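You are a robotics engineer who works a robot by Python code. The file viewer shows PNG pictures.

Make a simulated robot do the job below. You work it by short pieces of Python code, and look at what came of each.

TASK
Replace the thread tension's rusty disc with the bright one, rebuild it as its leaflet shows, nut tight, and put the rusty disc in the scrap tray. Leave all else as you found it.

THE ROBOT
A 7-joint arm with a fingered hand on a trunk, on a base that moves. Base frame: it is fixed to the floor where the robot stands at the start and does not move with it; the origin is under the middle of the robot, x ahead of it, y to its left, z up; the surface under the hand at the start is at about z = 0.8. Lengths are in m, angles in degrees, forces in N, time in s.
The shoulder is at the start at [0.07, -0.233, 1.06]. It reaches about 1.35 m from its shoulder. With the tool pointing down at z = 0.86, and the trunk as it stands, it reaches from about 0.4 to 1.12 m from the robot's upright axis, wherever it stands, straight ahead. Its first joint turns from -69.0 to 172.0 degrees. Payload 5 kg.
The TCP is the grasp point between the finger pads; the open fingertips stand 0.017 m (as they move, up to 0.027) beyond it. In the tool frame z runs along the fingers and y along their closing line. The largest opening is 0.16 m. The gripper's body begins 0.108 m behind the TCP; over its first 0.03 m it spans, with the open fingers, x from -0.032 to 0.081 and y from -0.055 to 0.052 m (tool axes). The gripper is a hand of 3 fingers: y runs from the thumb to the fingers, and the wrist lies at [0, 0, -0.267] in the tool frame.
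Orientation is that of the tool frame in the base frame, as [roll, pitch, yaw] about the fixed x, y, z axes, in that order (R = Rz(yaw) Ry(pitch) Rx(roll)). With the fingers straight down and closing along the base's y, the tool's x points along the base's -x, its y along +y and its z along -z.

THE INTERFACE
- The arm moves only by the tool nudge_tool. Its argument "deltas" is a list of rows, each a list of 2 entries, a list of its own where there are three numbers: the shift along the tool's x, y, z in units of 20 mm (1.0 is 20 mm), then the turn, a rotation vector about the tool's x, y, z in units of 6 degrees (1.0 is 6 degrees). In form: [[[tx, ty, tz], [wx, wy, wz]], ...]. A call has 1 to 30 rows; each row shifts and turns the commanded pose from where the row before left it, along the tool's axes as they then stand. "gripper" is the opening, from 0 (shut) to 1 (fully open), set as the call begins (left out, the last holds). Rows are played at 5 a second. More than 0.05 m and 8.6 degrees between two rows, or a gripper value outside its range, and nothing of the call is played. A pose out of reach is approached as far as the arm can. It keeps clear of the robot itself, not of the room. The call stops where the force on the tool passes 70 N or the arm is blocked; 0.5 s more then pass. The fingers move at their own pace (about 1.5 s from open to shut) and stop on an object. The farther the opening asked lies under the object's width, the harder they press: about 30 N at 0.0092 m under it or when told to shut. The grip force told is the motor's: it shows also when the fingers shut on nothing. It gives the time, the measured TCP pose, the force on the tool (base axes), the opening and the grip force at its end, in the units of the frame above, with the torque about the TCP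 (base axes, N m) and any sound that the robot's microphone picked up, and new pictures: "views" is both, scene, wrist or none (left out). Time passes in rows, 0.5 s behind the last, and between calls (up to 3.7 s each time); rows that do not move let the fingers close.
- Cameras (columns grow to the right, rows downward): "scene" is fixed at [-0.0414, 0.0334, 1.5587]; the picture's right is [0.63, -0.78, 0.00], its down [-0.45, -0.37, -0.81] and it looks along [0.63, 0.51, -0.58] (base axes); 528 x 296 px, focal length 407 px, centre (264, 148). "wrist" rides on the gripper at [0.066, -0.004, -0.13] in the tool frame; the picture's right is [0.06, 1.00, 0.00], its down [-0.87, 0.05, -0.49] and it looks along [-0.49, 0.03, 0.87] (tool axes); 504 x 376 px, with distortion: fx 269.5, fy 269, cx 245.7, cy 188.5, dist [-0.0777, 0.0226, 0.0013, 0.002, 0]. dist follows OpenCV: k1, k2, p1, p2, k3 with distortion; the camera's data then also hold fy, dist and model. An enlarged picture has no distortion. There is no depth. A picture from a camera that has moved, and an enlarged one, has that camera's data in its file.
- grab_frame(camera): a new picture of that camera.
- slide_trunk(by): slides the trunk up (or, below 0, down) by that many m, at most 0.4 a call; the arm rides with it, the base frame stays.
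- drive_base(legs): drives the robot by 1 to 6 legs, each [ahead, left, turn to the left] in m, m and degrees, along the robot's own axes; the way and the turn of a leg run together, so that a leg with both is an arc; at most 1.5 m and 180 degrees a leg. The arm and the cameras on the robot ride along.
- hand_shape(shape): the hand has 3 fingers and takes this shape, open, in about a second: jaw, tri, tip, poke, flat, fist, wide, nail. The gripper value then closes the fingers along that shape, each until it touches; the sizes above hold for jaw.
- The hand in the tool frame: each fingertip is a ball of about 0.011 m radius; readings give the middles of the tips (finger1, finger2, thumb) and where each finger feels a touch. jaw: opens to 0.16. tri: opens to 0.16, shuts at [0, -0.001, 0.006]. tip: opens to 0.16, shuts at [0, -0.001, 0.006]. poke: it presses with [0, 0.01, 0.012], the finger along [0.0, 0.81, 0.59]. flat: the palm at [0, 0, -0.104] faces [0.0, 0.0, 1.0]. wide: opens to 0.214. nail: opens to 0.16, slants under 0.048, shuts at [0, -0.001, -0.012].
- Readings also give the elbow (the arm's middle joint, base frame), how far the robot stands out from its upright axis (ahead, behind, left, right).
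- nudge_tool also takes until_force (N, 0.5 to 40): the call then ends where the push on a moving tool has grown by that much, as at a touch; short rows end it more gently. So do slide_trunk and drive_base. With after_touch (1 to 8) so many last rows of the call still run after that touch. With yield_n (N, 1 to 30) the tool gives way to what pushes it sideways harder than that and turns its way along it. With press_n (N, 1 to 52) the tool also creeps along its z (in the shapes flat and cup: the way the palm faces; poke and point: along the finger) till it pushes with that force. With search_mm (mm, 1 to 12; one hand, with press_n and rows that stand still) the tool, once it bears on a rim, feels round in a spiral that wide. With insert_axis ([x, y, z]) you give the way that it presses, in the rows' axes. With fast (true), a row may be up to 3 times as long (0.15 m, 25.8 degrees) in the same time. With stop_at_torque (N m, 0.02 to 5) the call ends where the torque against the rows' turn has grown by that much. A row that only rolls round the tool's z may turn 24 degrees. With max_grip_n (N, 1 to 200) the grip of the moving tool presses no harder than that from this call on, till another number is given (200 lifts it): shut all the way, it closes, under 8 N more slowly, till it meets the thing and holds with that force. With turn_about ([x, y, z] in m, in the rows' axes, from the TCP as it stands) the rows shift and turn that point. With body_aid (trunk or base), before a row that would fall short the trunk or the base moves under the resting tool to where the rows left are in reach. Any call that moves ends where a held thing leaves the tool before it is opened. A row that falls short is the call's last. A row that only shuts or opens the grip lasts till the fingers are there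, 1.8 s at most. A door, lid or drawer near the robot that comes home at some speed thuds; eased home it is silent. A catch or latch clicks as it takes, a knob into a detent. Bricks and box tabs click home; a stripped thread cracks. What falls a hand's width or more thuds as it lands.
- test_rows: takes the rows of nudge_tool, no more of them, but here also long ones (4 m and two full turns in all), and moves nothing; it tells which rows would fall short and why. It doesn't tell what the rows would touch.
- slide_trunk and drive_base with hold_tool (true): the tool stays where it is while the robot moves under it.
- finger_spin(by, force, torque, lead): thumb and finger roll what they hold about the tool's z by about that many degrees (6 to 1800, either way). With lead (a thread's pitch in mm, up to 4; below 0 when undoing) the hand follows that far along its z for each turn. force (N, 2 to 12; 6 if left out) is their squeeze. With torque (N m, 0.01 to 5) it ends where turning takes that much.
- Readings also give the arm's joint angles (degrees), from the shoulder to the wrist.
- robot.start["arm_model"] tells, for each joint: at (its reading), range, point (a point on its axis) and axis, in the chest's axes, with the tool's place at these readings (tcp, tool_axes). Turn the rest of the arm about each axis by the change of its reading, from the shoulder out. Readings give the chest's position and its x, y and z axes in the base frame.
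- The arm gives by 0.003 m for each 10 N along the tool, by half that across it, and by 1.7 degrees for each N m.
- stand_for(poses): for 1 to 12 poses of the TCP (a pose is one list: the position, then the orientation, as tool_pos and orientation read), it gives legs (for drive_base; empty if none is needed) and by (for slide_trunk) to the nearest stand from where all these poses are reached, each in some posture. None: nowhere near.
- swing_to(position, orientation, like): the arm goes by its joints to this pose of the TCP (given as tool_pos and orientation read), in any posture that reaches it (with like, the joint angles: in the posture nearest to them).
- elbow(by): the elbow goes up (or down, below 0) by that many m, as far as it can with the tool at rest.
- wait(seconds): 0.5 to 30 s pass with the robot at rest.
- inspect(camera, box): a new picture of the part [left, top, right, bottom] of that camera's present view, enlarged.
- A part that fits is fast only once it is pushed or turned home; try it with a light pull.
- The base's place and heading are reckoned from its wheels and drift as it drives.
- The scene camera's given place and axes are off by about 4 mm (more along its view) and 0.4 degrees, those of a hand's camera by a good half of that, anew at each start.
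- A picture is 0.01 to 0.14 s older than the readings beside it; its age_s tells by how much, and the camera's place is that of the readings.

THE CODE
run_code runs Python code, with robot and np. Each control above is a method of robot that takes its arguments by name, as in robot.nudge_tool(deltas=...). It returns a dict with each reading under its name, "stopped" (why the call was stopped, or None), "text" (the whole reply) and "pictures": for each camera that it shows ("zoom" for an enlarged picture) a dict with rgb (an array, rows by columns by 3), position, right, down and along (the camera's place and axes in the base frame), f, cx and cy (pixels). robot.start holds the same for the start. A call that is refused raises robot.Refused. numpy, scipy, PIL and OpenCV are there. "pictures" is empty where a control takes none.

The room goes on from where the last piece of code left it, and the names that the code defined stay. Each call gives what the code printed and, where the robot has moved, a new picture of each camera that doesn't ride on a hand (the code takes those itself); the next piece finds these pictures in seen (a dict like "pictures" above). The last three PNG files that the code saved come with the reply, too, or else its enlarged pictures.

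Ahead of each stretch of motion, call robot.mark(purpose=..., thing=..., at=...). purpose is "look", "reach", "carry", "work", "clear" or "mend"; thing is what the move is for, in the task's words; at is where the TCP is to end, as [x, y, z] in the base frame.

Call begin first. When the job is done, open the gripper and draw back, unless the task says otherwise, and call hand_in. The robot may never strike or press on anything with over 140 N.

Request:
begin()

```text
The code runs in /workdir/runs/start0.
clock: 0.0
tool_pos: [0.4499, 0.3177, 1.0318]
orientation: [-179.8, -0.1, 179.9]
ft_force: [0.1, -0.9, -0.7]
wrist_torque: [-0.02, -0.02, 0.04]
finger_gap: 0.16
gripper_force: 0.1
shape: jaw
fingertips: [[0.0148, 0.09, 0.0071], [-0.0145, 0.0902, 0.007], [0.0007, -0.0922, 0.0059]]
joint angles: [126.8, -8.6, -82.6, 100.2, -83.7, 35.7, 113.2]
elbow: [0.5097, -0.1141, 1.3926]
trunk travel left (down, up): [-0.45, 0.49]
robot x, y, heading: [-0.0007, -0.005, -0.0]
stands out: [0.61, 0.28, 0.421, 0.312]
chest position: [0.0042, -0.0015, 1.0586]
chest axes: [[1.0, 0.0, -0.0037], [0.0, 1.0, 0.0003], [0.0037, -0.0003, 1.0]]
at 0 s; pictures: scene
```

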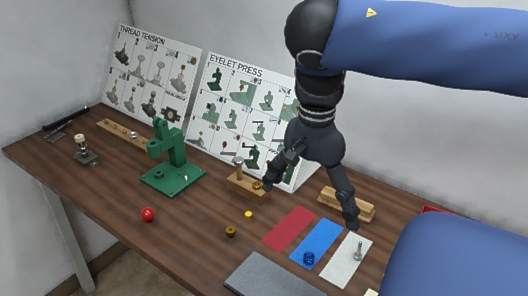

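```python
print(robot.start.keys())
print(robot.start['arm_model'])
from PIL import Image
def save(p,name,s=1):
    im=Image.fromarray(p['rgb'].astype('uint8'))
    if s!=1: im=im.resize((int(im.width*s),int(im.height*s)),Image.LANCZOS)
    im.save(name)
r=robot.inspect(camera='scene',box=[95,15,210,135]); z1=r['pictures']['zoom']; print({k:(v.shape if k=='rgb' else v) for k,v in z1.items()}); save(z1,'a.png')
r=robot.inspect(camera='scene',box=[35,95,165,175]); z2=r['pictures']['zoom']; save(z2,'b.png')
r=robot.grab_frame(camera='wrist'); w=r['pictures']['wrist']; save(w,'c.png',2); print({k:(v.shape if k=='rgb' else v) for k,v in w.items()})
```

```text
dict_keys(['stopped', 'text', 'clock', 'tool_pos', 'orientation', 'ft_force', 'wrist_torque', 'finger_gap', 'gripper_force', 'shape', 'fingertips', 'joint angles', 'elbow', 'trunk travel left (down, up)', 'robot x, y, heading', 'stands out', 'chest position', 'chest axes', 'pictures', 'arm_model'])
{'at': [126.78, -8.55, -82.61, 100.21, -83.68, 35.72, 113.21], 'range': [[-66.0, 170.0], [-23.0, 147.0], [-147.0, 147.0], [2.0, 144.0], [-84.0, 84.0], [-115.0, 115.0], [-172.0, 172.0]], 'point': [[0.0661, -0.145, 0.0008], [0.0661, -0.2329, 0.0008], [0.1991, -0.2078, 0.1011], [0.5023, -0.1123, 0.3355], [0.3894, 0.2979, 0.3187], [0.4404, 0.3196, 0.2424], [0.4407, 0.3195, 0.1874]], 'axis': [[0.0, -1.0, 0.0003], [0.6018, -0.0002, -0.7987], [0.7898, 0.1489, 0.595], [-0.5815, -0.127, 0.8036], [0.7427, 0.3204, 0.588], [-0.3941, 0.919, -0.0031], [0.006, -0.0008, -1.0]], 'slides': [False, False, False, False, False, False, False], 'tcp': [0.442, 0.3194, -0.0243], 'tool_axes': [[-1.0, 0.0, -0.006], [0.0, 1.0, -0.0008], [0.006, -0.0008, -1.0]]}
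{'position': array([-0.0414,  0.0334,  1.5587]), 'right': array([ 0.6282, -0.7781,  0.    ]), 'down': array([-0.4527, -0.3655, -0.8133]), 'along': array([ 0.6328,  0.5109, -0.5819]), 'f': 1003.0, 'cx': 539.0, 'cy': 328.1, 'age_s': 0.029, 'rgb': (296, 528, 3)}
{'position': array([0.3836, 0.315 , 1.1611]), 'right': array([-6.31e-02,  9.98e-01, -4.00e-04]), 'down': array([0.8698, 0.0553, 0.4902]), 'along': array([ 0.4892,  0.0307, -0.8716]), 'f': 269.5, 'cx': 245.7, 'cy': 188.5, 'fy': 269.0, 'dist': array([-0.0777,  0.0226,  0.0013,  0.002 ,  0.    ]), 'model': 'radial', 'age_s': 0.026, 'rgb': (376, 504, 3)}
at 0 s; pictures: a.png, b.png, c.png
```

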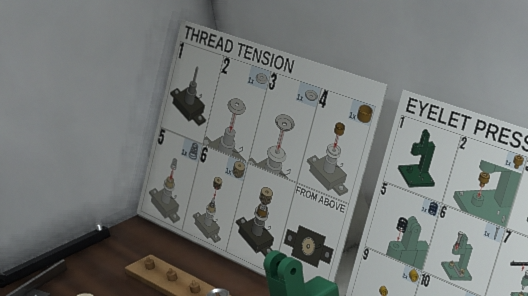

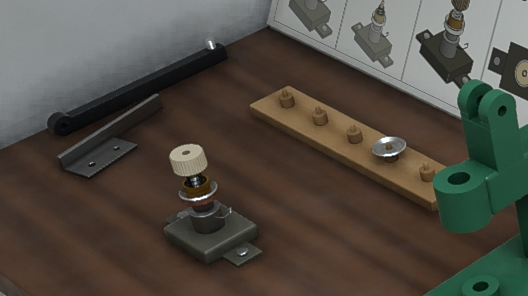

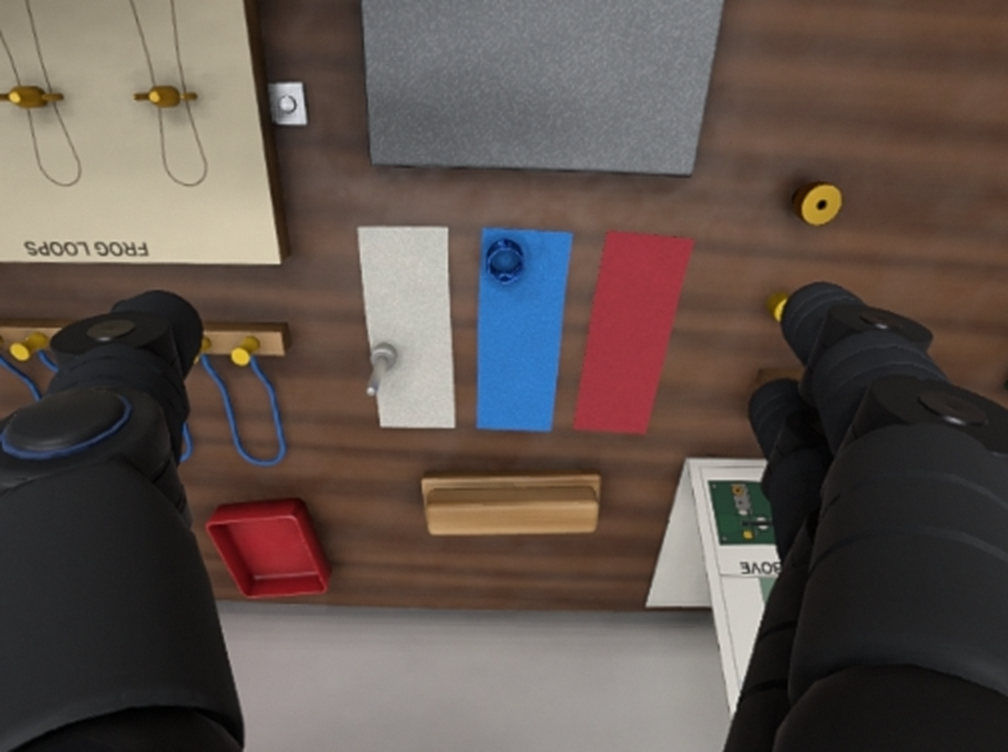

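```python
def zoom(cam,box,name=None,s=2):
    r=robot.inspect(camera=cam,box=list(box)); z=r['pictures']['zoom']
    if name: save(z,name,s)
    return z
za=zoom('scene',[110,28,198,78],'a.png')
zb=zoom('scene',[100,68,188,118],'b.png')
zc=zoom('scene',[42,125,130,175],'c.png')
print(zc['f'])
```

```text
2407.2
at 0 s; pictures: a.png, b.png, c.png
```

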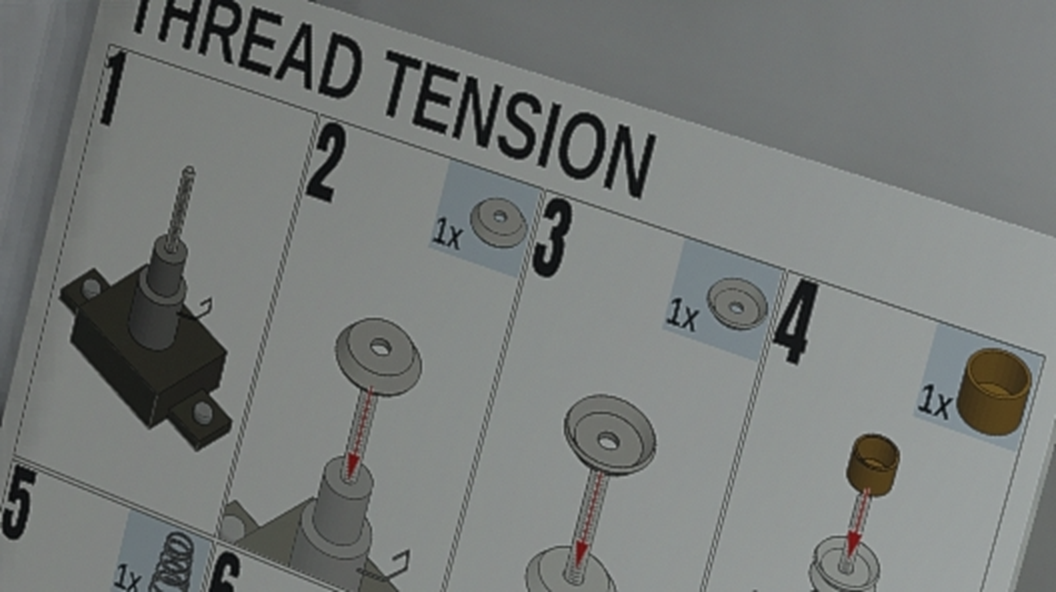

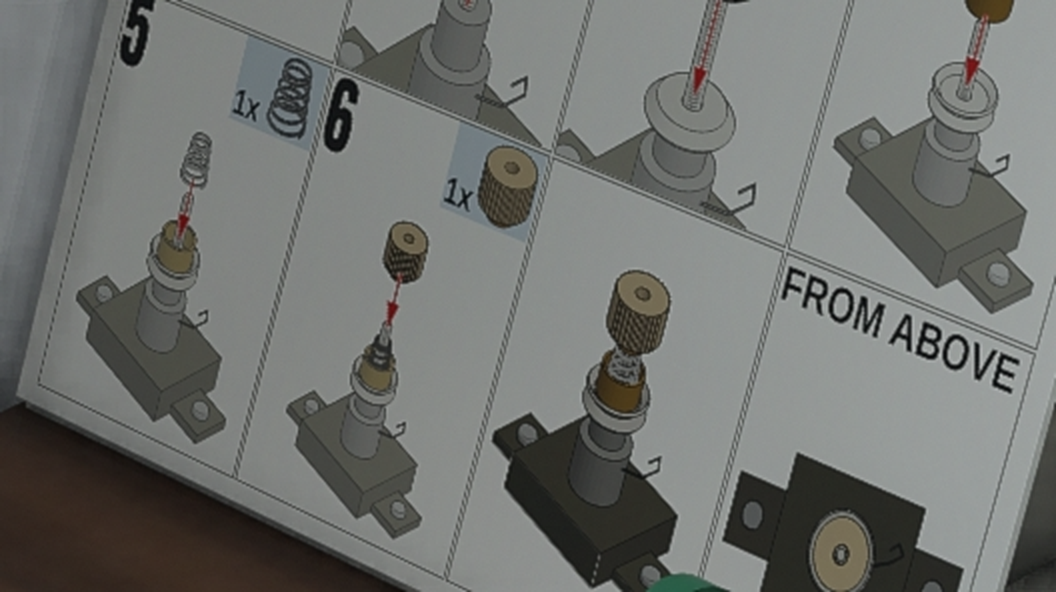

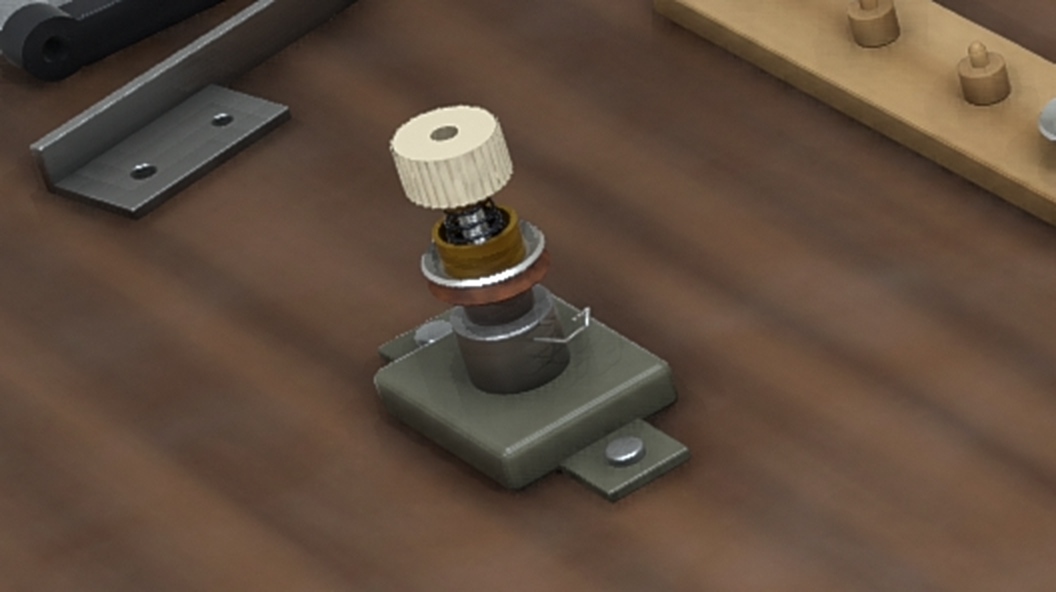

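```python
zd=zoom('scene',[90,108,178,158],'a.png')
ze=zoom('scene',[115,122,155,145],'b.png')
zf=zoom('scene',[395,185,483,235],'c.png')
```

```text
at 0 s; pictures: a.png, b.png, c.png
```

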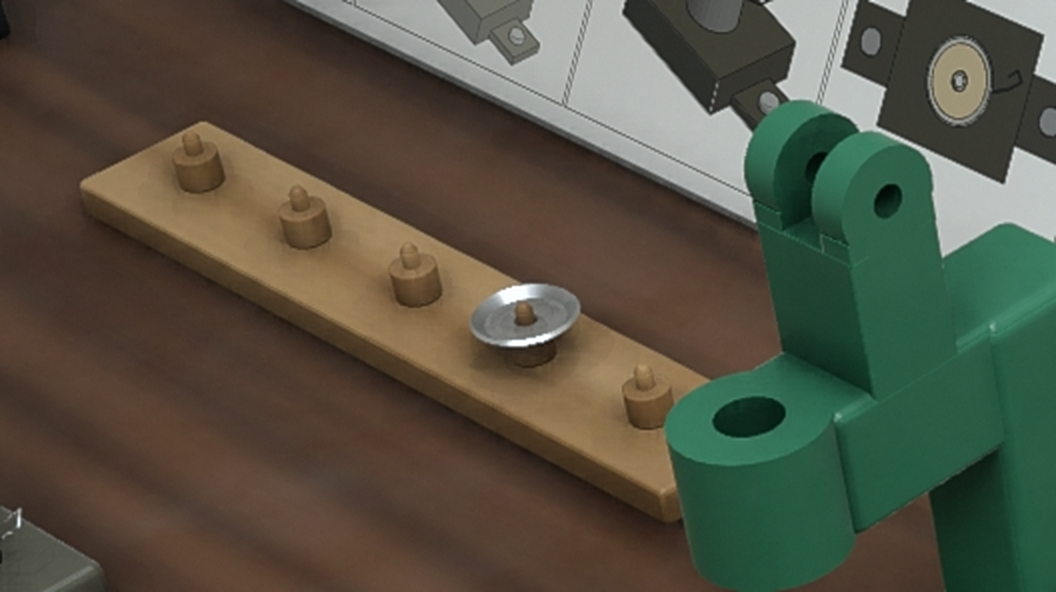

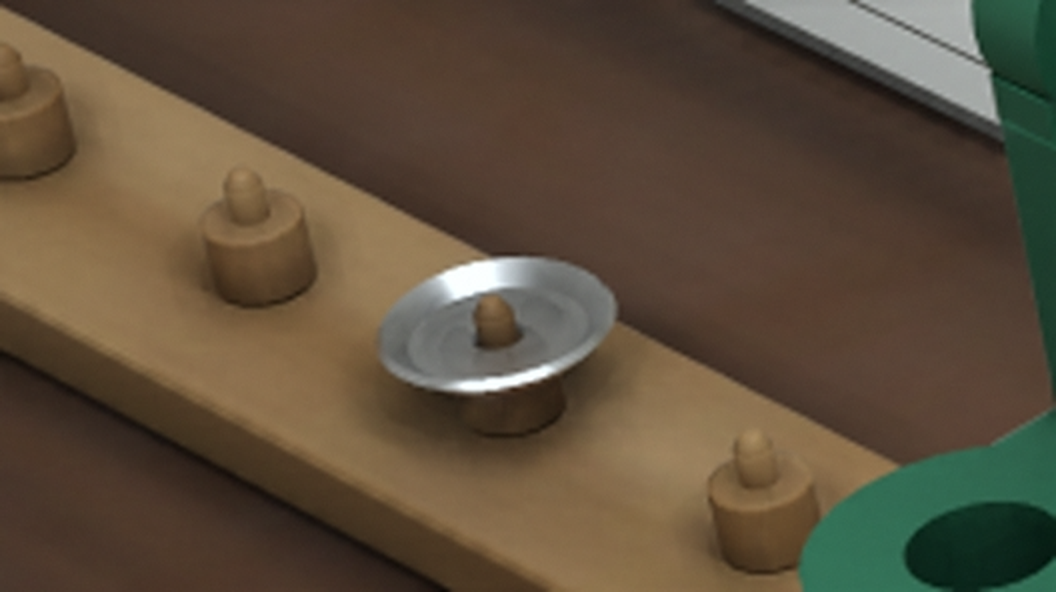

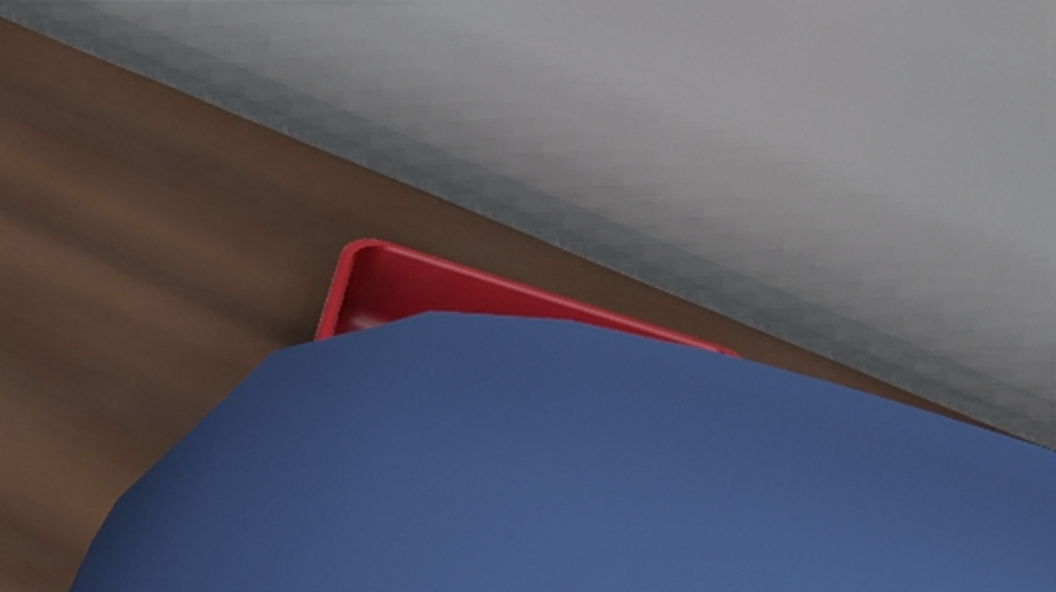

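```python
import cv2
from scipy.spatial.transform import Rotation as Rot
np.set_printoptions(precision=4,suppress=True,linewidth=150)
def ray(p,u,v,s=1):
    # u,v in a picture saved at scale s
    u=(u+0.5)/s-0.5; v=(v+0.5)/s-0.5
    if 'dist' in p and p.get('dist') is not None:
        K=np.array([[p['f'],0,p['cx']],[0,p.get('fy',p['f']),p['cy']],[0,0,1]])
        x,y=cv2.undistortPoints(np.array([[[u,v]]],float),K,np.array(p['dist']))[0,0]
    else:
        x=(u-p['cx'])/p['f']; y=(v-p['cy'])/p['f']
    d=x*np.array(p['right'])+y*np.array(p['down'])+np.array(p['along'])
    return np.array(p['position']),d/np.linalg.norm(d)
def onz(p,u,v,z,s=1):
    o,d=ray(p,u,v,s); return o+d*(z-o[2])/d[2]
def tri(rays):
    A=np.zeros((3,3));b=np.zeros(3)
    for o,d in rays:
        M=np.eye(3)-np.outer(d,d);A+=M;b+=M@o
    X=np.linalg.solve(A,b)
    return X,[float(np.linalg.norm((np.eye(3)-np.outer(d,d))@(X-o))) for o,d in rays]
def proj(p,X,s=1):
    q=np.array(X)-p['position']; x,y,z=q@p['right'],q@p['down'],q@p['along']
    if 'dist' in p and p.get('dist') is not None:
        K=np.array([[p['f'],0,p['cx']],[0,p.get('fy',p['f']),p['cy']],[0,0,1]])
        uv=cv2.projectPoints(np.array([[x,y,z]],float),np.zeros(3),np.zeros(3),K,np.array(p['dist']))[0][0,0]
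    else: uv=np.array([p['cx']+p['f']*x/z,p['cy']+p['f']*y/z])
    return (uv+0.5)*s-0.5
S0=robot.start['pictures']['scene']
zg=zoom('scene',[250,195,380,295],'a.png')
save(S0,'b.png',2.5)
zh=zoom('wrist',[80,220,200,320],'c.png')
for n,(u,v) in dict(corner=(2,149),edge=(160,296),back=(100,103)).items(): print(n,onz(S0,u,v,0.8))
print('base',onz(zc,520,360,0.815,2)); print('pegs',[onz(zd,u,v,0.808,2) for u,v in [(200,177),(307,233),(417,291),(531,351),(649,413)]])
print('tray',onz(w,270,550,0.82,2))
```

```text
corner [0.2534 1.3476 0.8   ]
edge [0.2242 0.5319 0.8   ]
back [0.6211 1.3679 0.8   ]
base [0.393  1.0883 0.815 ]
pegs [array([0.5474, 1.2127, 0.808 ]), array([0.5492, 1.1622, 0.808 ]), array([0.5508, 1.1119, 0.808 ]), array([0.5524, 1.0617, 0.808 ]), array([0.5541, 1.0116, 0.808 ])]
tray [0.7675 0.1368 0.82  ]
at 0 s; pictures: a.png, b.png, c.png
```

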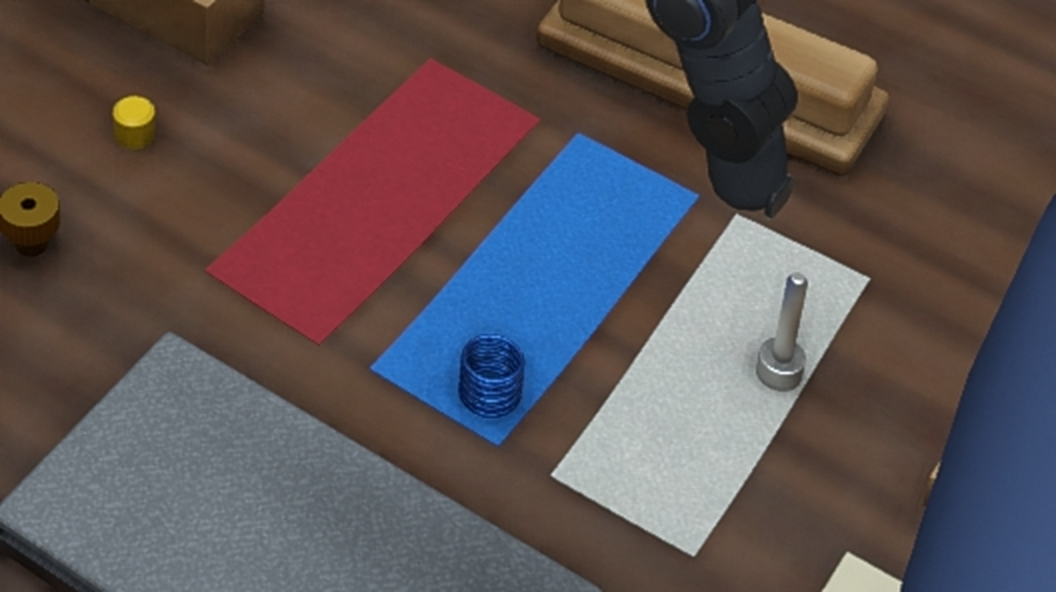

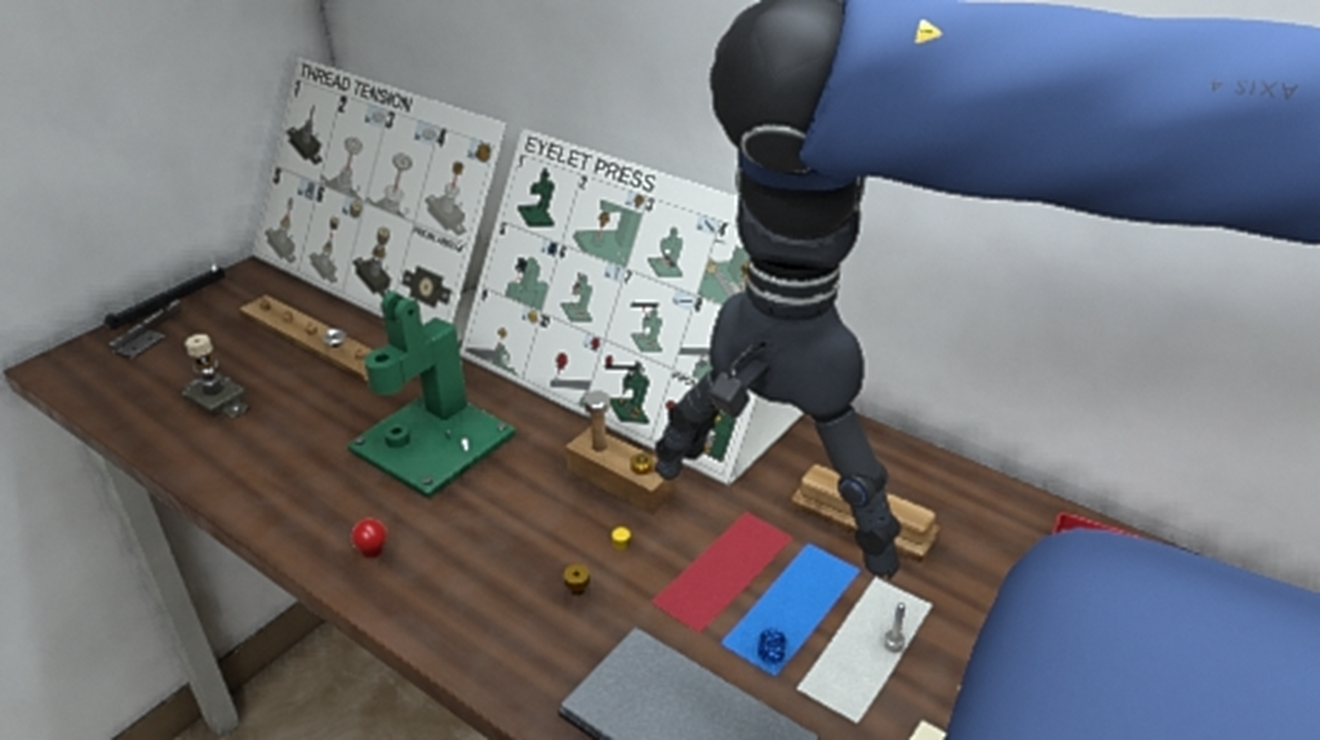

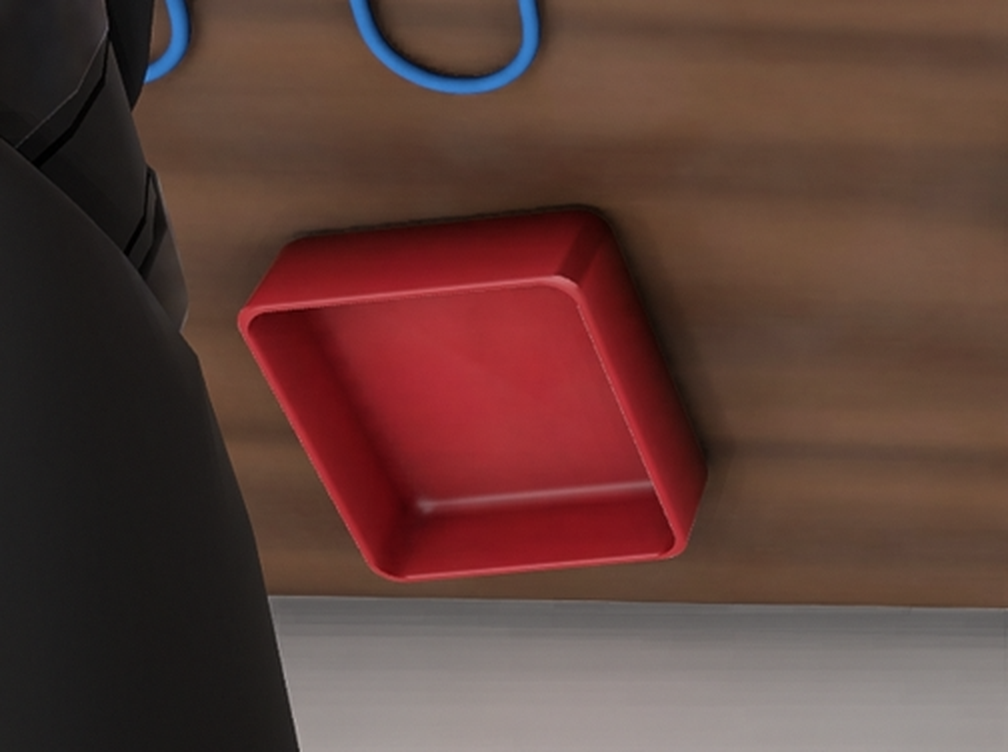

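```python
pairs=[((498,445),(482,228)),((371,369),(572,233)),((578,133),(551,431)),((698,195),(477,428)),((207,270),(693,240)),((319,343),(607,232)),((552,476),(447,227)),((695,555),(358,227)),((869,278),(381,427))]
for a,b in pairs: print(tri([ray(zg,*a,2),ray(w,*b,2)]))
# stack heights along the axis
B=onz(zc,517,362,0.815,2); print(B)
def hz(p,u,v,xy,s=2):
    o,d=ray(p,u,v,s); t=((np.array(xy[:2])-o[:2])@d[:2])/(d[:2]@d[:2]); X=o+t*d; return X
for n,uv in dict(nuttop=(445,132),cuptop=(475,224),rim=(483,252),collar=(503,311)).items(): print(n,hz(zc,*uv,B))
D=np.linalg.norm(B+[0,0,.05]-zc['position']); print('mm/px',D/zc['f']/2*1000)
print(ze['f'],np.linalg.norm(np.array([.55,1.06,.82])-ze['position'])/ze['f']/2*1000)
zi=zoom('scene',[68,130,108,170],'a.png')
for u,v in [(3,372/2.5*2.5),(300,590),(480,738)]:
    print(onz(S0,u,v,0.8,2.5))
```

```text
(array([0.4673, 0.314 , 0.8188]), [0.00018757648568547164, 0.00018757648568556174])
(array([0.4668, 0.3717, 0.818 ]), [0.0004550213898361628, 0.00045502138983611495])
(array([0.6157, 0.374 , 0.8263]), [0.0006482014962403308, 0.000648201496240659])
(array([0.6191, 0.318 , 0.823 ]), [0.0009093184610045771, 0.0009093184610045272])
(array([0.4655, 0.4514, 0.818 ]), [0.0011473148232102432, 0.001147314823210146])
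(array([0.4644, 0.3944, 0.8182]), [0.000916672971714106, 0.0009166729717139232])
(array([0.4685, 0.2914, 0.818 ]), [0.0002286714294895994, 0.00022867142948943938])
(array([0.4722, 0.234 , 0.8169]), [0.0006942911299482271, 0.0006942911299482755])
(array([0.6261, 0.2439, 0.8189]), [0.0010975321854406323, 0.0010975321854405])
[0.392  1.0881 0.815 ]
nuttop [0.3923 1.088  0.8866]
cuptop [0.3925 1.088  0.8584]
rim [0.3923 1.0881 0.8498]
collar [0.3925 1.088  0.8311]
mm/px 0.27724331478164266
5233.1 0.13339964682078118
[0.2524 1.3531 0.8   ]
[0.2714 0.7429 0.8   ]
[0.2684 0.4815 0.8   ]
at 0 s; pictures: a.png
```

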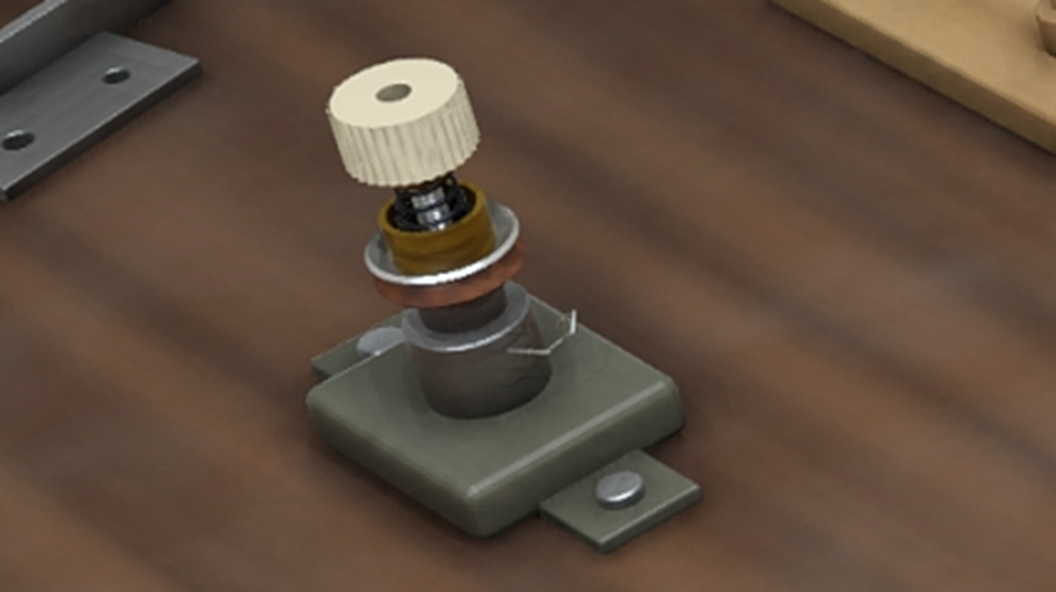

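```python
from scipy.optimize import least_squares
AM=robot.start['arm_model']
Q0=np.array(AM['at']); RNG=np.array(AM['range']); PT=np.array(AM['point']); AX=np.array(AM['axis']); AX/=np.linalg.norm(AX,axis=1)[:,None]
TCP0=np.array(AM['tcp']); RT0=np.array(AM['tool_axes']).T
def fk(q):
    R=np.eye(3);t=np.zeros(3);pts=[]
    for i in range(7):
        pts.append(R@PT[i]+t)
        Ri=Rot.from_rotvec(AX[i]*np.radians(q[i]-Q0[i])).as_matrix()
        t=t+R@(PT[i]-Ri@PT[i]); R=R@Ri
    return R@TCP0+t,R@RT0,pts
def Rtool(zdir,xhint):
    z=np.array(zdir,float);z/=np.linalg.norm(z);x=np.array(xhint,float);x-=z*(x@z);x/=np.linalg.norm(x);return np.c_[x,np.cross(z,x),z]
def Rdown(az): # az: azimuth of tool x (camera side)
    a=np.radians(az);return Rtool([0,0,-1],[np.cos(a),np.sin(a),0])
def Rside(az,al,up=True):
    a=np.radians(az);l=np.radians(al);return Rtool([np.cos(a)*np.cos(l),np.sin(a)*np.cos(l),-np.sin(l)],[0,0,1 if up else -1])
def ik(P,R,stand,q0,w=0.02):
    bx,by,h,dz=stand; Rb=Rot.from_euler('z',h,degrees=True).as_matrix()
    p=Rb.T@(np.array(P)-[bx,by,1.0586+dz]); Rr=Rb.T@R
    mid=RNG.mean(1);half=(RNG[:,1]-RNG[:,0])/2
    def f(q):
        a,b,_=fk(q); return np.r_[(a-p)*100,Rot.from_matrix(b.T@Rr).as_rotvec()*30,w*((q-mid)/half)**3*5]
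    s=least_squares(f,np.clip(q0,RNG[:,0]+.1,RNG[:,1]-.1),bounds=(RNG[:,0],RNG[:,1]))
    e=np.linalg.norm(s.fun[:6]); pts=fk(s.x)[2]
    return s.x,e,np.min(np.minimum(s.x-RNG[:,0],RNG[:,1]-s.x)),Rb@pts[3]+[bx,by,1.0586+dz]
TZ=0.818
print('post',onz(zc,517,362,TZ+.015,2)); print('pegs',[onz(zd,u,v,TZ+.008,2) for u,v in [(200,177),(307,233),(417,291),(531,351),(649,413)]])
for n,(u,v) in dict(edge1=(3,372),edge2=(300,590),edge3=(480,738),leafL=(255,258),leafR=(462,350),leaf2=(730,482),press1=(349,450),press2=(428,492),press3=(514,432),ball=(368,548),bar1=(110,325),bar2=(222,275)).items(): print(n,onz(S0,u,v,TZ,2.5))
tests=[('post',[.382,1.063,.89],'d'),('peg1',[.533,1.184,.84],'d'),('peg5',[.54,.988,.84],'d'),('tray',[.765,.137,.87],'d')]
for stand in [(0,.6,0,0),(0,.75,0,0),(-.1,.75,0,0),(-.1,.75,0,-.1),(-.1,.6,20,0),(-.1,.7,20,-.1)]:
    print('STAND',stand)
    for az in (180,240,270,90,60):
        out=[]
        for n,P,_ in tests:
            q,e,m,el=ik(P,Rdown(az),stand,Q0+[0,0,0,0,0,0,-(az-180)*1.0 if abs(113-(az-180))<170 else 0]); out.append(f'{n}:{e:.2f}/{m:.0f}')
        print('  az',az,out)
```

```text
post [0.3816 1.0626 0.833 ]
pegs [array([0.5333, 1.1845, 0.826 ]), array([0.535 , 1.1352, 0.826 ]), array([0.5366, 1.0861, 0.826 ]), array([0.5382, 1.0371, 0.826 ]), array([0.5398, 0.9882, 0.826 ])]
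edge1 [0.2455 1.3218 0.818 ]
edge2 [0.264  0.7261 0.818 ]
edge3 [0.261  0.4709 0.818 ]
leafL [0.6098 1.332  0.818 ]
leafR [0.6389 0.9119 0.818 ]
leaf2 [0.6498 0.4948 0.818 ]
press1 [0.4233 0.861  0.818 ]
press2 [0.4331 0.7376 0.818 ]
press3 [0.563  0.7392 0.818 ]
ball [0.3403 0.7204 0.818 ]
bar1 [0.3835 1.3224 0.818 ]
bar2 [0.5512 1.3251 0.818 ]
STAND (0, 0.6, 0, 0)
  az 180 ['post:1.59/0', 'peg1:8.54/0', 'peg5:0.00/5', 'tray:0.00/8']
  az 240 ['post:1.59/0', 'peg1:8.54/0', 'peg5:0.00/5', 'tray:0.00/8']
  az 270 ['post:1.60/0', 'peg1:8.55/0', 'peg5:0.00/5', 'tray:0.00/8']
  az 90 ['post:15.09/0', 'peg1:11.65/0', 'peg5:8.19/0', 'tray:0.00/8']
  az 60 ['post:26.86/0', 'peg1:21.74/0', 'peg5:19.04/0', 'tray:0.00/7']
STAND (0, 0.75, 0, 0)
  az 180 ['post:0.00/12', 'peg1:0.00/1', 'peg5:0.00/20', 'tray:0.00/4']
  az 240 ['post:0.00/11', 'peg1:0.00/0', 'peg5:0.00/20', 'tray:0.00/4']
  az 270 ['post:0.00/11', 'peg1:0.00/0', 'peg5:0.00/20', 'tray:0.00/4']
  az 90 ['post:16.32/0', 'peg1:7.87/0', 'peg5:10.09/0', 'tray:0.00/4']
  az 60 ['post:25.59/0', 'peg1:19.63/0', 'peg5:19.67/0', 'tray:0.00/3']
STAND (-0.1, 0.75, 0, 0)
  az 180 ['post:0.00/13', 'peg1:0.00/0', 'peg5:0.00/19', 'tray:0.00/6']
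  az 240 ['post:0.00/13', 'peg1:0.00/0', 'peg5:0.00/19', 'tray:0.00/6']
  az 270 ['post:0.00/13', 'peg1:0.00/0', 'peg5:0.00/19', 'tray:0.00/7']
  az 90 ['post:11.72/0', 'peg1:2.91/0', 'peg5:5.04/0', 'tray:0.00/6']
  az 60 ['post:20.92/0', 'peg1:14.86/0', 'peg5:14.94/0', 'tray:0.00/5']
STAND (-0.1, 0.75, 0, -0.1)
  az 180 ['post:0.00/15', 'peg1:0.01/0', 'peg5:0.00/20', 'tray:0.00/0']
  az 240 ['post:0.00/15', 'peg1:0.01/0', 'peg5:0.00/20', 'tray:0.00/0']
  az 270 ['post:0.00/15', 'peg1:0.01/0', 'peg5:0.00/20', 'tray:0.00/0']
  az 90 ['post:9.85/0', 'peg1:2.07/0', 'peg5:4.09/0', 'tray:0.00/0']
  az 60 ['post:18.07/0', 'peg1:14.29/0', 'peg5:12.98/0', 'tray:0.00/0']
STAND (-0.1, 0.6, 20, 0)
  az 180 ['post:0.00/17', 'peg1:0.00/4', 'peg5:0.00/21', 'tray:2.02/0']
  az 240 ['post:0.00/17', 'peg1:0.00/4', 'peg5:0.00/22', 'tray:2.01/0']
  az 270 ['post:0.00/17', 'peg1:0.00/4', 'peg5:0.00/22', 'tray:2.01/0']
  az 90 ['post:12.48/0', 'peg1:2.80/0', 'peg5:7.69/0', 'tray:2.02/0']
  az 60 ['post:21.00/0', 'peg1:14.14/0', 'peg5:15.83/0', 'tray:2.01/0']
STAND (-0.1, 0.7, 20, -0.1)
  az 180 ['post:0.00/22', 'peg1:0.00/15', 'peg5:0.00/20', 'tray:9.83/0']
  az 240 ['post:0.00/23', 'peg1:0.00/15', 'peg5:0.00/21', 'tray:9.83/0']
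  az 270 ['post:0.00/23', 'peg1:0.00/15', 'peg5:0.00/21', 'tray:9.83/0']
  az 90 ['post:12.76/0', 'peg1:4.84/0', 'peg5:7.70/0', 'tray:9.83/0']
  az 60 ['post:18.62/0', 'peg1:13.10/0', 'peg5:15.86/0', 'tray:9.83/0']
at 0 s; pictures: none, as the robot has not moved
```

```python
def best_ik(P,R,stand,seeds):
    b=None
    for s in seeds:
        r=ik(P,R,stand,s)
        if b is None or (r[1]<0.05 and (b[1]>=0.05 or r[2]>b[2])) or (b[1]>=0.05 and r[1]<b[1]): b=r
    return b
def scene_at(stand):
    bx,by,h,dz=stand; Rb=Rot.from_euler('z',h,degrees=True).as_matrix()
    return dict(position=Rb@S0['position']+[bx,by,dz],right=Rb@S0['right'],down=Rb@S0['down'],along=Rb@S0['along'],f=S0['f'],cx=S0['cx'],cy=S0['cy'])
rs=np.random.RandomState(0)
seeds=[Q0]+[np.r_[Q0[:4],a,b,c] for a in (-50,0,50) for b in (-60,60) for c in (-90,90)]
for stand in [(-.1,.75,0,-.1),(-.15,.8,0,-.1),(-.1,.7,10,-.1),(-.2,.7,10,-.1),(-.15,.7,10,0)]:
    print('STAND',stand,'px',proj(scene_at(stand),[.382,1.063,.86]),proj(scene_at(stand),[.54,1.04,.84]))
    for n,P,R in [('post',[.382,1.063,.89],Rdown(250)),('peg1',[.533,1.184,.84],Rdown(250)),('tray',[.765,.137,.87],Rtool([.3,-.3,-1],[-1,-.3,0])),('pick35',[.538,1.037,.84],Rside(35,15)),('post0',[.382,1.063,.90],Rside(0,5,False)),('post35',[.382,1.063,.90],Rside(35,5,False))]:
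        q,e,m,el=best_ik(P,R,stand,seeds[:1] if n in('post','peg1','tray') else seeds); print('  ',n,round(e,2),round(m),q.round(),el)
```

```text
STAND (-0.1, 0.75, 0, -0.1) px [318.9967 221.0628] [364.688  192.4957]
   post 0.0 15 [ 138.   -8. -101.  103.  -59.   42.   48.] [0.3388 0.6311 1.3655]
   peg1 0.01 0 [ 125.  -23. -106.   68.  -73.   42.   23.] [0.3809 0.77   1.2438]
   tray 0.0 6 [ 134.   50. -134.   85.  -78.    6.    9.] [0.2589 0.1063 1.2091]
   pick35 0.0 15 [ 118.   -0. -109.  129.  -65.  -64.  -83.] [0.4649 0.5566 1.2172]
   post0 10.44 0 [157. -23. -97. 129. -84. -13. 150.] [0.1659 0.7711 1.4203]
   post35 0.0 4 [  74.    1.  -83.  140.  -17. -103.    2.] [0.5078 0.5424 0.8085]
STAND (-0.15, 0.8, 0, -0.1) px [353.099  218.3857] [394.8219 190.2941]
   post 0.0 20 [ 137.   -3. -105.  103.  -59.   42.   42.] [0.3018 0.6367 1.3634]
   peg1 0.0 3 [ 129.  -20. -116.   72.  -62.   48.   25.] [0.3242 0.7901 1.2765]
   tray 0.0 7 [ 128.   48. -131.   72.  -77.    6.   -0.] [0.2434 0.1716 1.1902]
   pick35 0.0 14 [ 101.   17.  -98.  130.  -47.  -66. -123.] [0.4537 0.4375 1.0646]
   post0 8.12 0 [ 155.  -23. -104.  130.  -84.  -18.  153.] [0.1346 0.8204 1.4121]
   post35 0.0 2 [ 70.  10. -77. 142. -22. -96.   1.] [0.4442 0.5056 0.7746]
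STAND (-0.1, 0.7, 10, -0.1) px [349.796  214.4501] [401.486  193.4677]
   post 0.0 18 [ 137.   -5. -105.  102.  -59.   42.   51.] [0.3713 0.6285 1.3614]
   peg1 0.0 4 [ 129.  -19. -118.   70.  -62.   48.   32.] [0.377  0.7655 1.2733]
   tray 0.0 0 [ 145.   60. -140.   93.  -84.    2.   14.] [0.2825 0.0499 1.1902]
   pick35 0.0 14 [ 128.   -5. -119.  129.  -70.  -60.  -61.] [0.43   0.6437 1.292 ]
   post0 10.36 0 [ 155.  -23. -104.  126.  -84.   -9.  151.] [0.1735 0.769  1.4136]
   post35 0.0 6 [  74.    4.  -83.  138.  -17. -109.    3.] [0.5416 0.5746 0.8149]
STAND (-0.2, 0.7, 10, -0.1) px [379.0437 193.0182] [425.4305 174.994 ]
   post 0.0 18 [ 135.   -5. -112.   92.  -61.   44.   40.] [0.2857 0.634  1.3457]
   peg1 0.03 0 [ 120.  -23. -119.   48.  -79.   47.    9.] [0.3    0.8055 1.1973]
   tray 0.0 4 [ 133.   52. -135.   76.  -80.    5.    7.] [0.2582 0.1096 1.1911]
   pick35 0.0 23 [ 102.   18. -100.  121.  -51.  -65. -119.] [0.4566 0.4435 1.0673]
   post0 7.82 0 [ 148.  -23. -114.  119.  -84.  -19.  147.] [0.1365 0.7781 1.3788]
   post35 0.0 11 [ 74.  12. -78. 133. -23. -95.   7.] [0.4492 0.4973 0.8142]
STAND (-0.15, 0.7, 10, 0) px [358.5096 235.7525] [405.1192 214.8052]
   post 0.0 18 [ 128.   -5. -109.  100.  -60.   33.   48.] [0.3787 0.6452 1.3928]
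   peg1 0.0 3 [ 119.  -20. -119.   65.  -64.   41.   27.] [0.3733 0.7783 1.2929]
   tray 0.0 4 [ 128.   61. -130.   87.  -80.   -5.   13.] [0.2817 0.0545 1.2254]
   pick35 0.0 21 [ 36.   8. -65. 123.  54. -69.  84.] [0.3052 0.4984 0.6187]
   post0 10.17 0 [  83.    2. -101.  124.    0. -115.   12.] [0.5023 0.5951 0.988 ]
   post35 0.0 11 [  77.    8.  -92.  133.  -37. -103.   32.] [0.501  0.5356 0.9311]
at 0 s; pictures: none, as the robot has not moved
```

```python
def show(r):
    print({k:r.get(k) for k in ['stopped','clock','tool_pos','orientation','ft_force','wrist_torque','finger_gap','gripper_force','fingertips','joint angles','elbow','robot x, y, heading','chest position']})
robot.mark(purpose='reach',thing='thread tension nut',at=[0.30,1.10,1.03])
r=robot.hand_shape(shape='tip'); print(r['text'])
r=robot.drive_base(legs=[[-0.15,0.78,0]]); print(r['text']); last=r
S1=r['pictures']['scene']
W1=robot.grab_frame(camera='wrist')['pictures']['wrist']; save(W1,'a.png',2); save(S1,'b.png',2.5); print(S1['position'])
```

```text
clock: 0.9
tool_pos: [0.4496, 0.3175, 1.0319]
orientation: [-179.8, -0.1, 179.9]
ft_force: [-1.0, -1.1, 0.3]
wrist_torque: [-0.02, 0.04, 0.0]
finger_gap: 0.16
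gripper_force: 0.0
shape: tip
fingertips: [[0.0148, 0.09, 0.0071], [-0.0145, 0.0902, 0.007], [0.0007, -0.0922, 0.0059]]
joint angles: [126.8, -8.5, -82.6, 100.2, -83.7, 35.8, 113.2]
elbow: [0.5079, -0.1132, 1.3948]
trunk travel left (down, up): [-0.45, 0.49]
robot x, y, heading: [-0.0007, -0.005, -0.0]
stands out: [0.61, 0.28, 0.421, 0.312]
chest position: [0.0042, -0.0015, 1.0586]
chest axes: [[1.0, 0.0, -0.0037], [0.0, 1.0, 0.0003], [0.0037, -0.0003, 1.0]]
clock: 5.0
tool_pos: [0.2982, 1.0908, 1.0305]
orientation: [-179.7, -0.1, 179.8]
ft_force: [-0.2, 0.8, 0.3]
wrist_torque: [0.0, 0.0, 0.01]
finger_gap: 0.16
gripper_force: 0.0
shape: tip
fingertips: [[0.0148, 0.09, 0.0071], [-0.0145, 0.0902, 0.007], [0.0007, -0.0922, 0.0059]]
joint angles: [126.8, -8.5, -82.6, 100.2, -83.7, 35.8, 113.1]
elbow: [0.3553, 0.66, 1.3915]
trunk travel left (down, up): [-0.45, 0.49]
robot x, y, heading: [-0.154, 0.7716, -0.3]
stands out: [0.61, 0.28, 0.422, 0.311]
chest position: [-0.1475, 0.7731, 1.0584]
chest axes: [[1.0, -0.0017, -0.0033], [0.0017, 1.0, -0.001], [0.0033, 0.001, 1.0]]
[-0.0414  0.0334  1.5587]
at 5 s; pictures: scene, a.png, b.png
```

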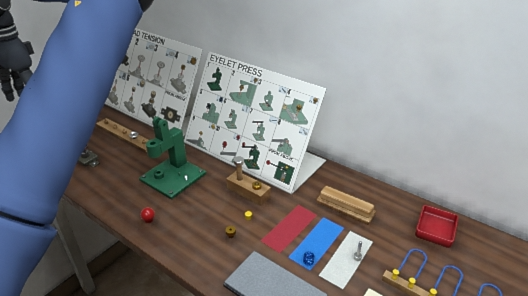

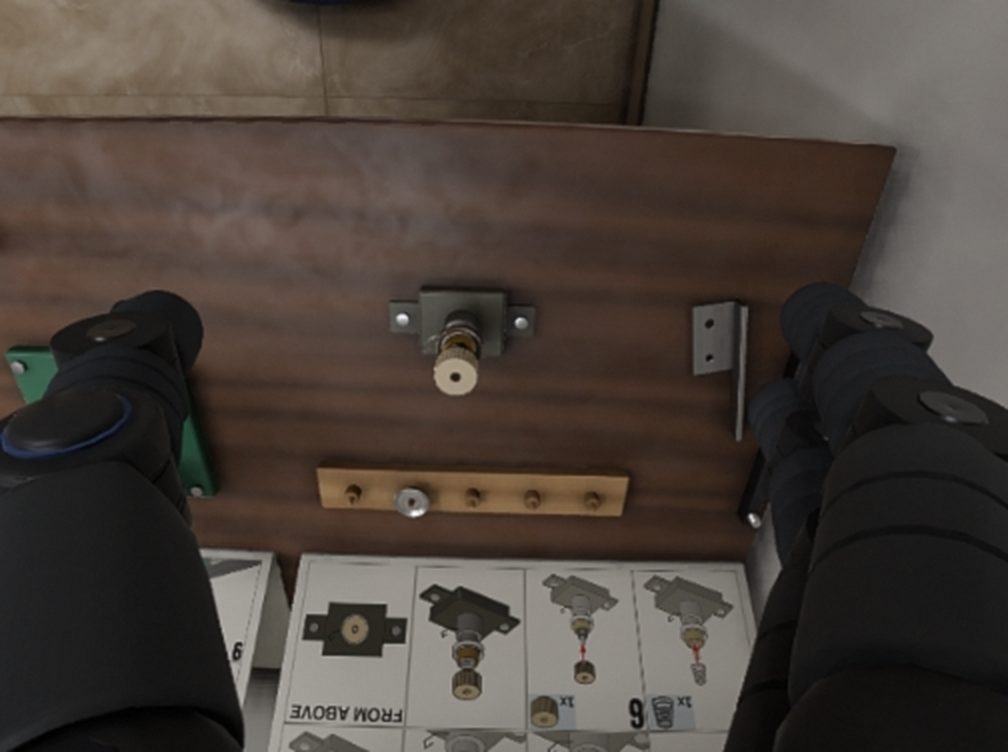

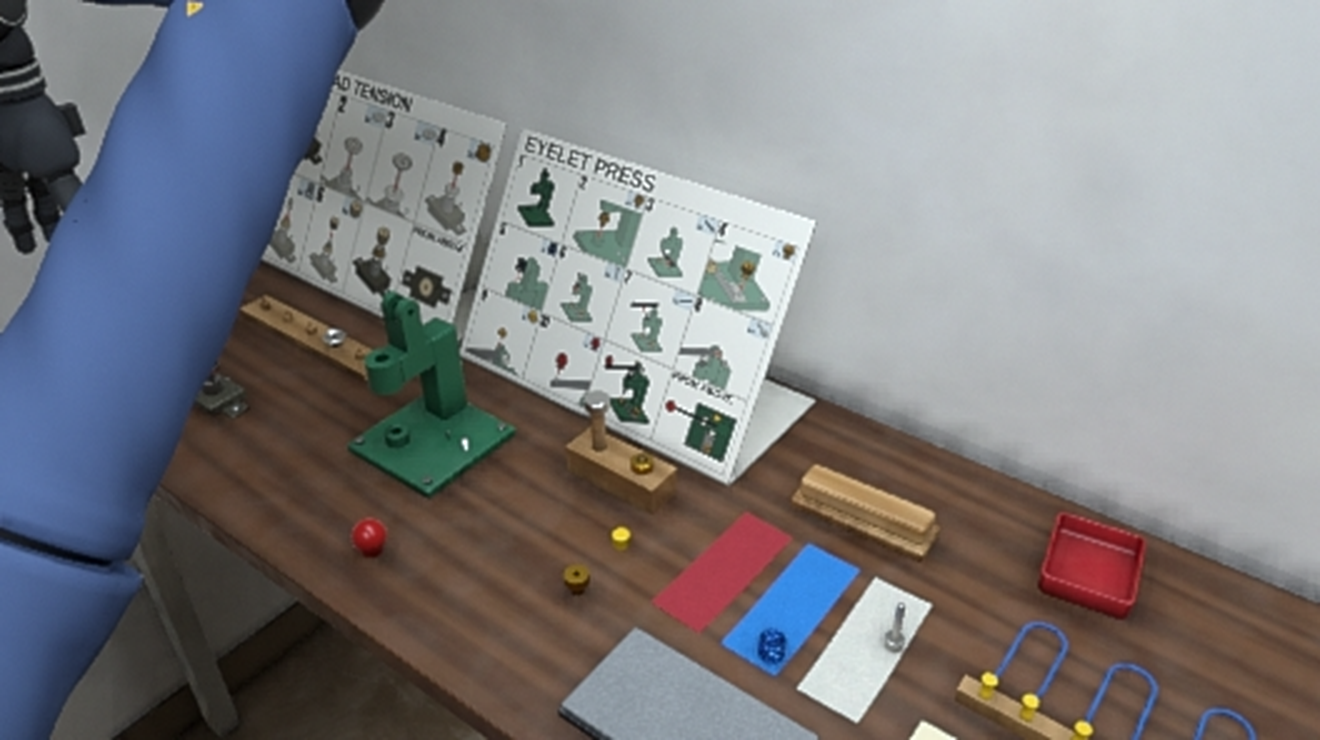

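```python
w1a=zoom('wrist',[188,138,272,201],'a.png')
w1b=zoom('wrist',[150,215,320,285],'b.png')
w1c=zoom('wrist',[170,222,254,285],'c.png')
print(w1a['f'],w1a['position'])
```

```text
1594.8 [0.232  1.0867 1.1613]
at 5 s; pictures: a.png, b.png, c.png
```

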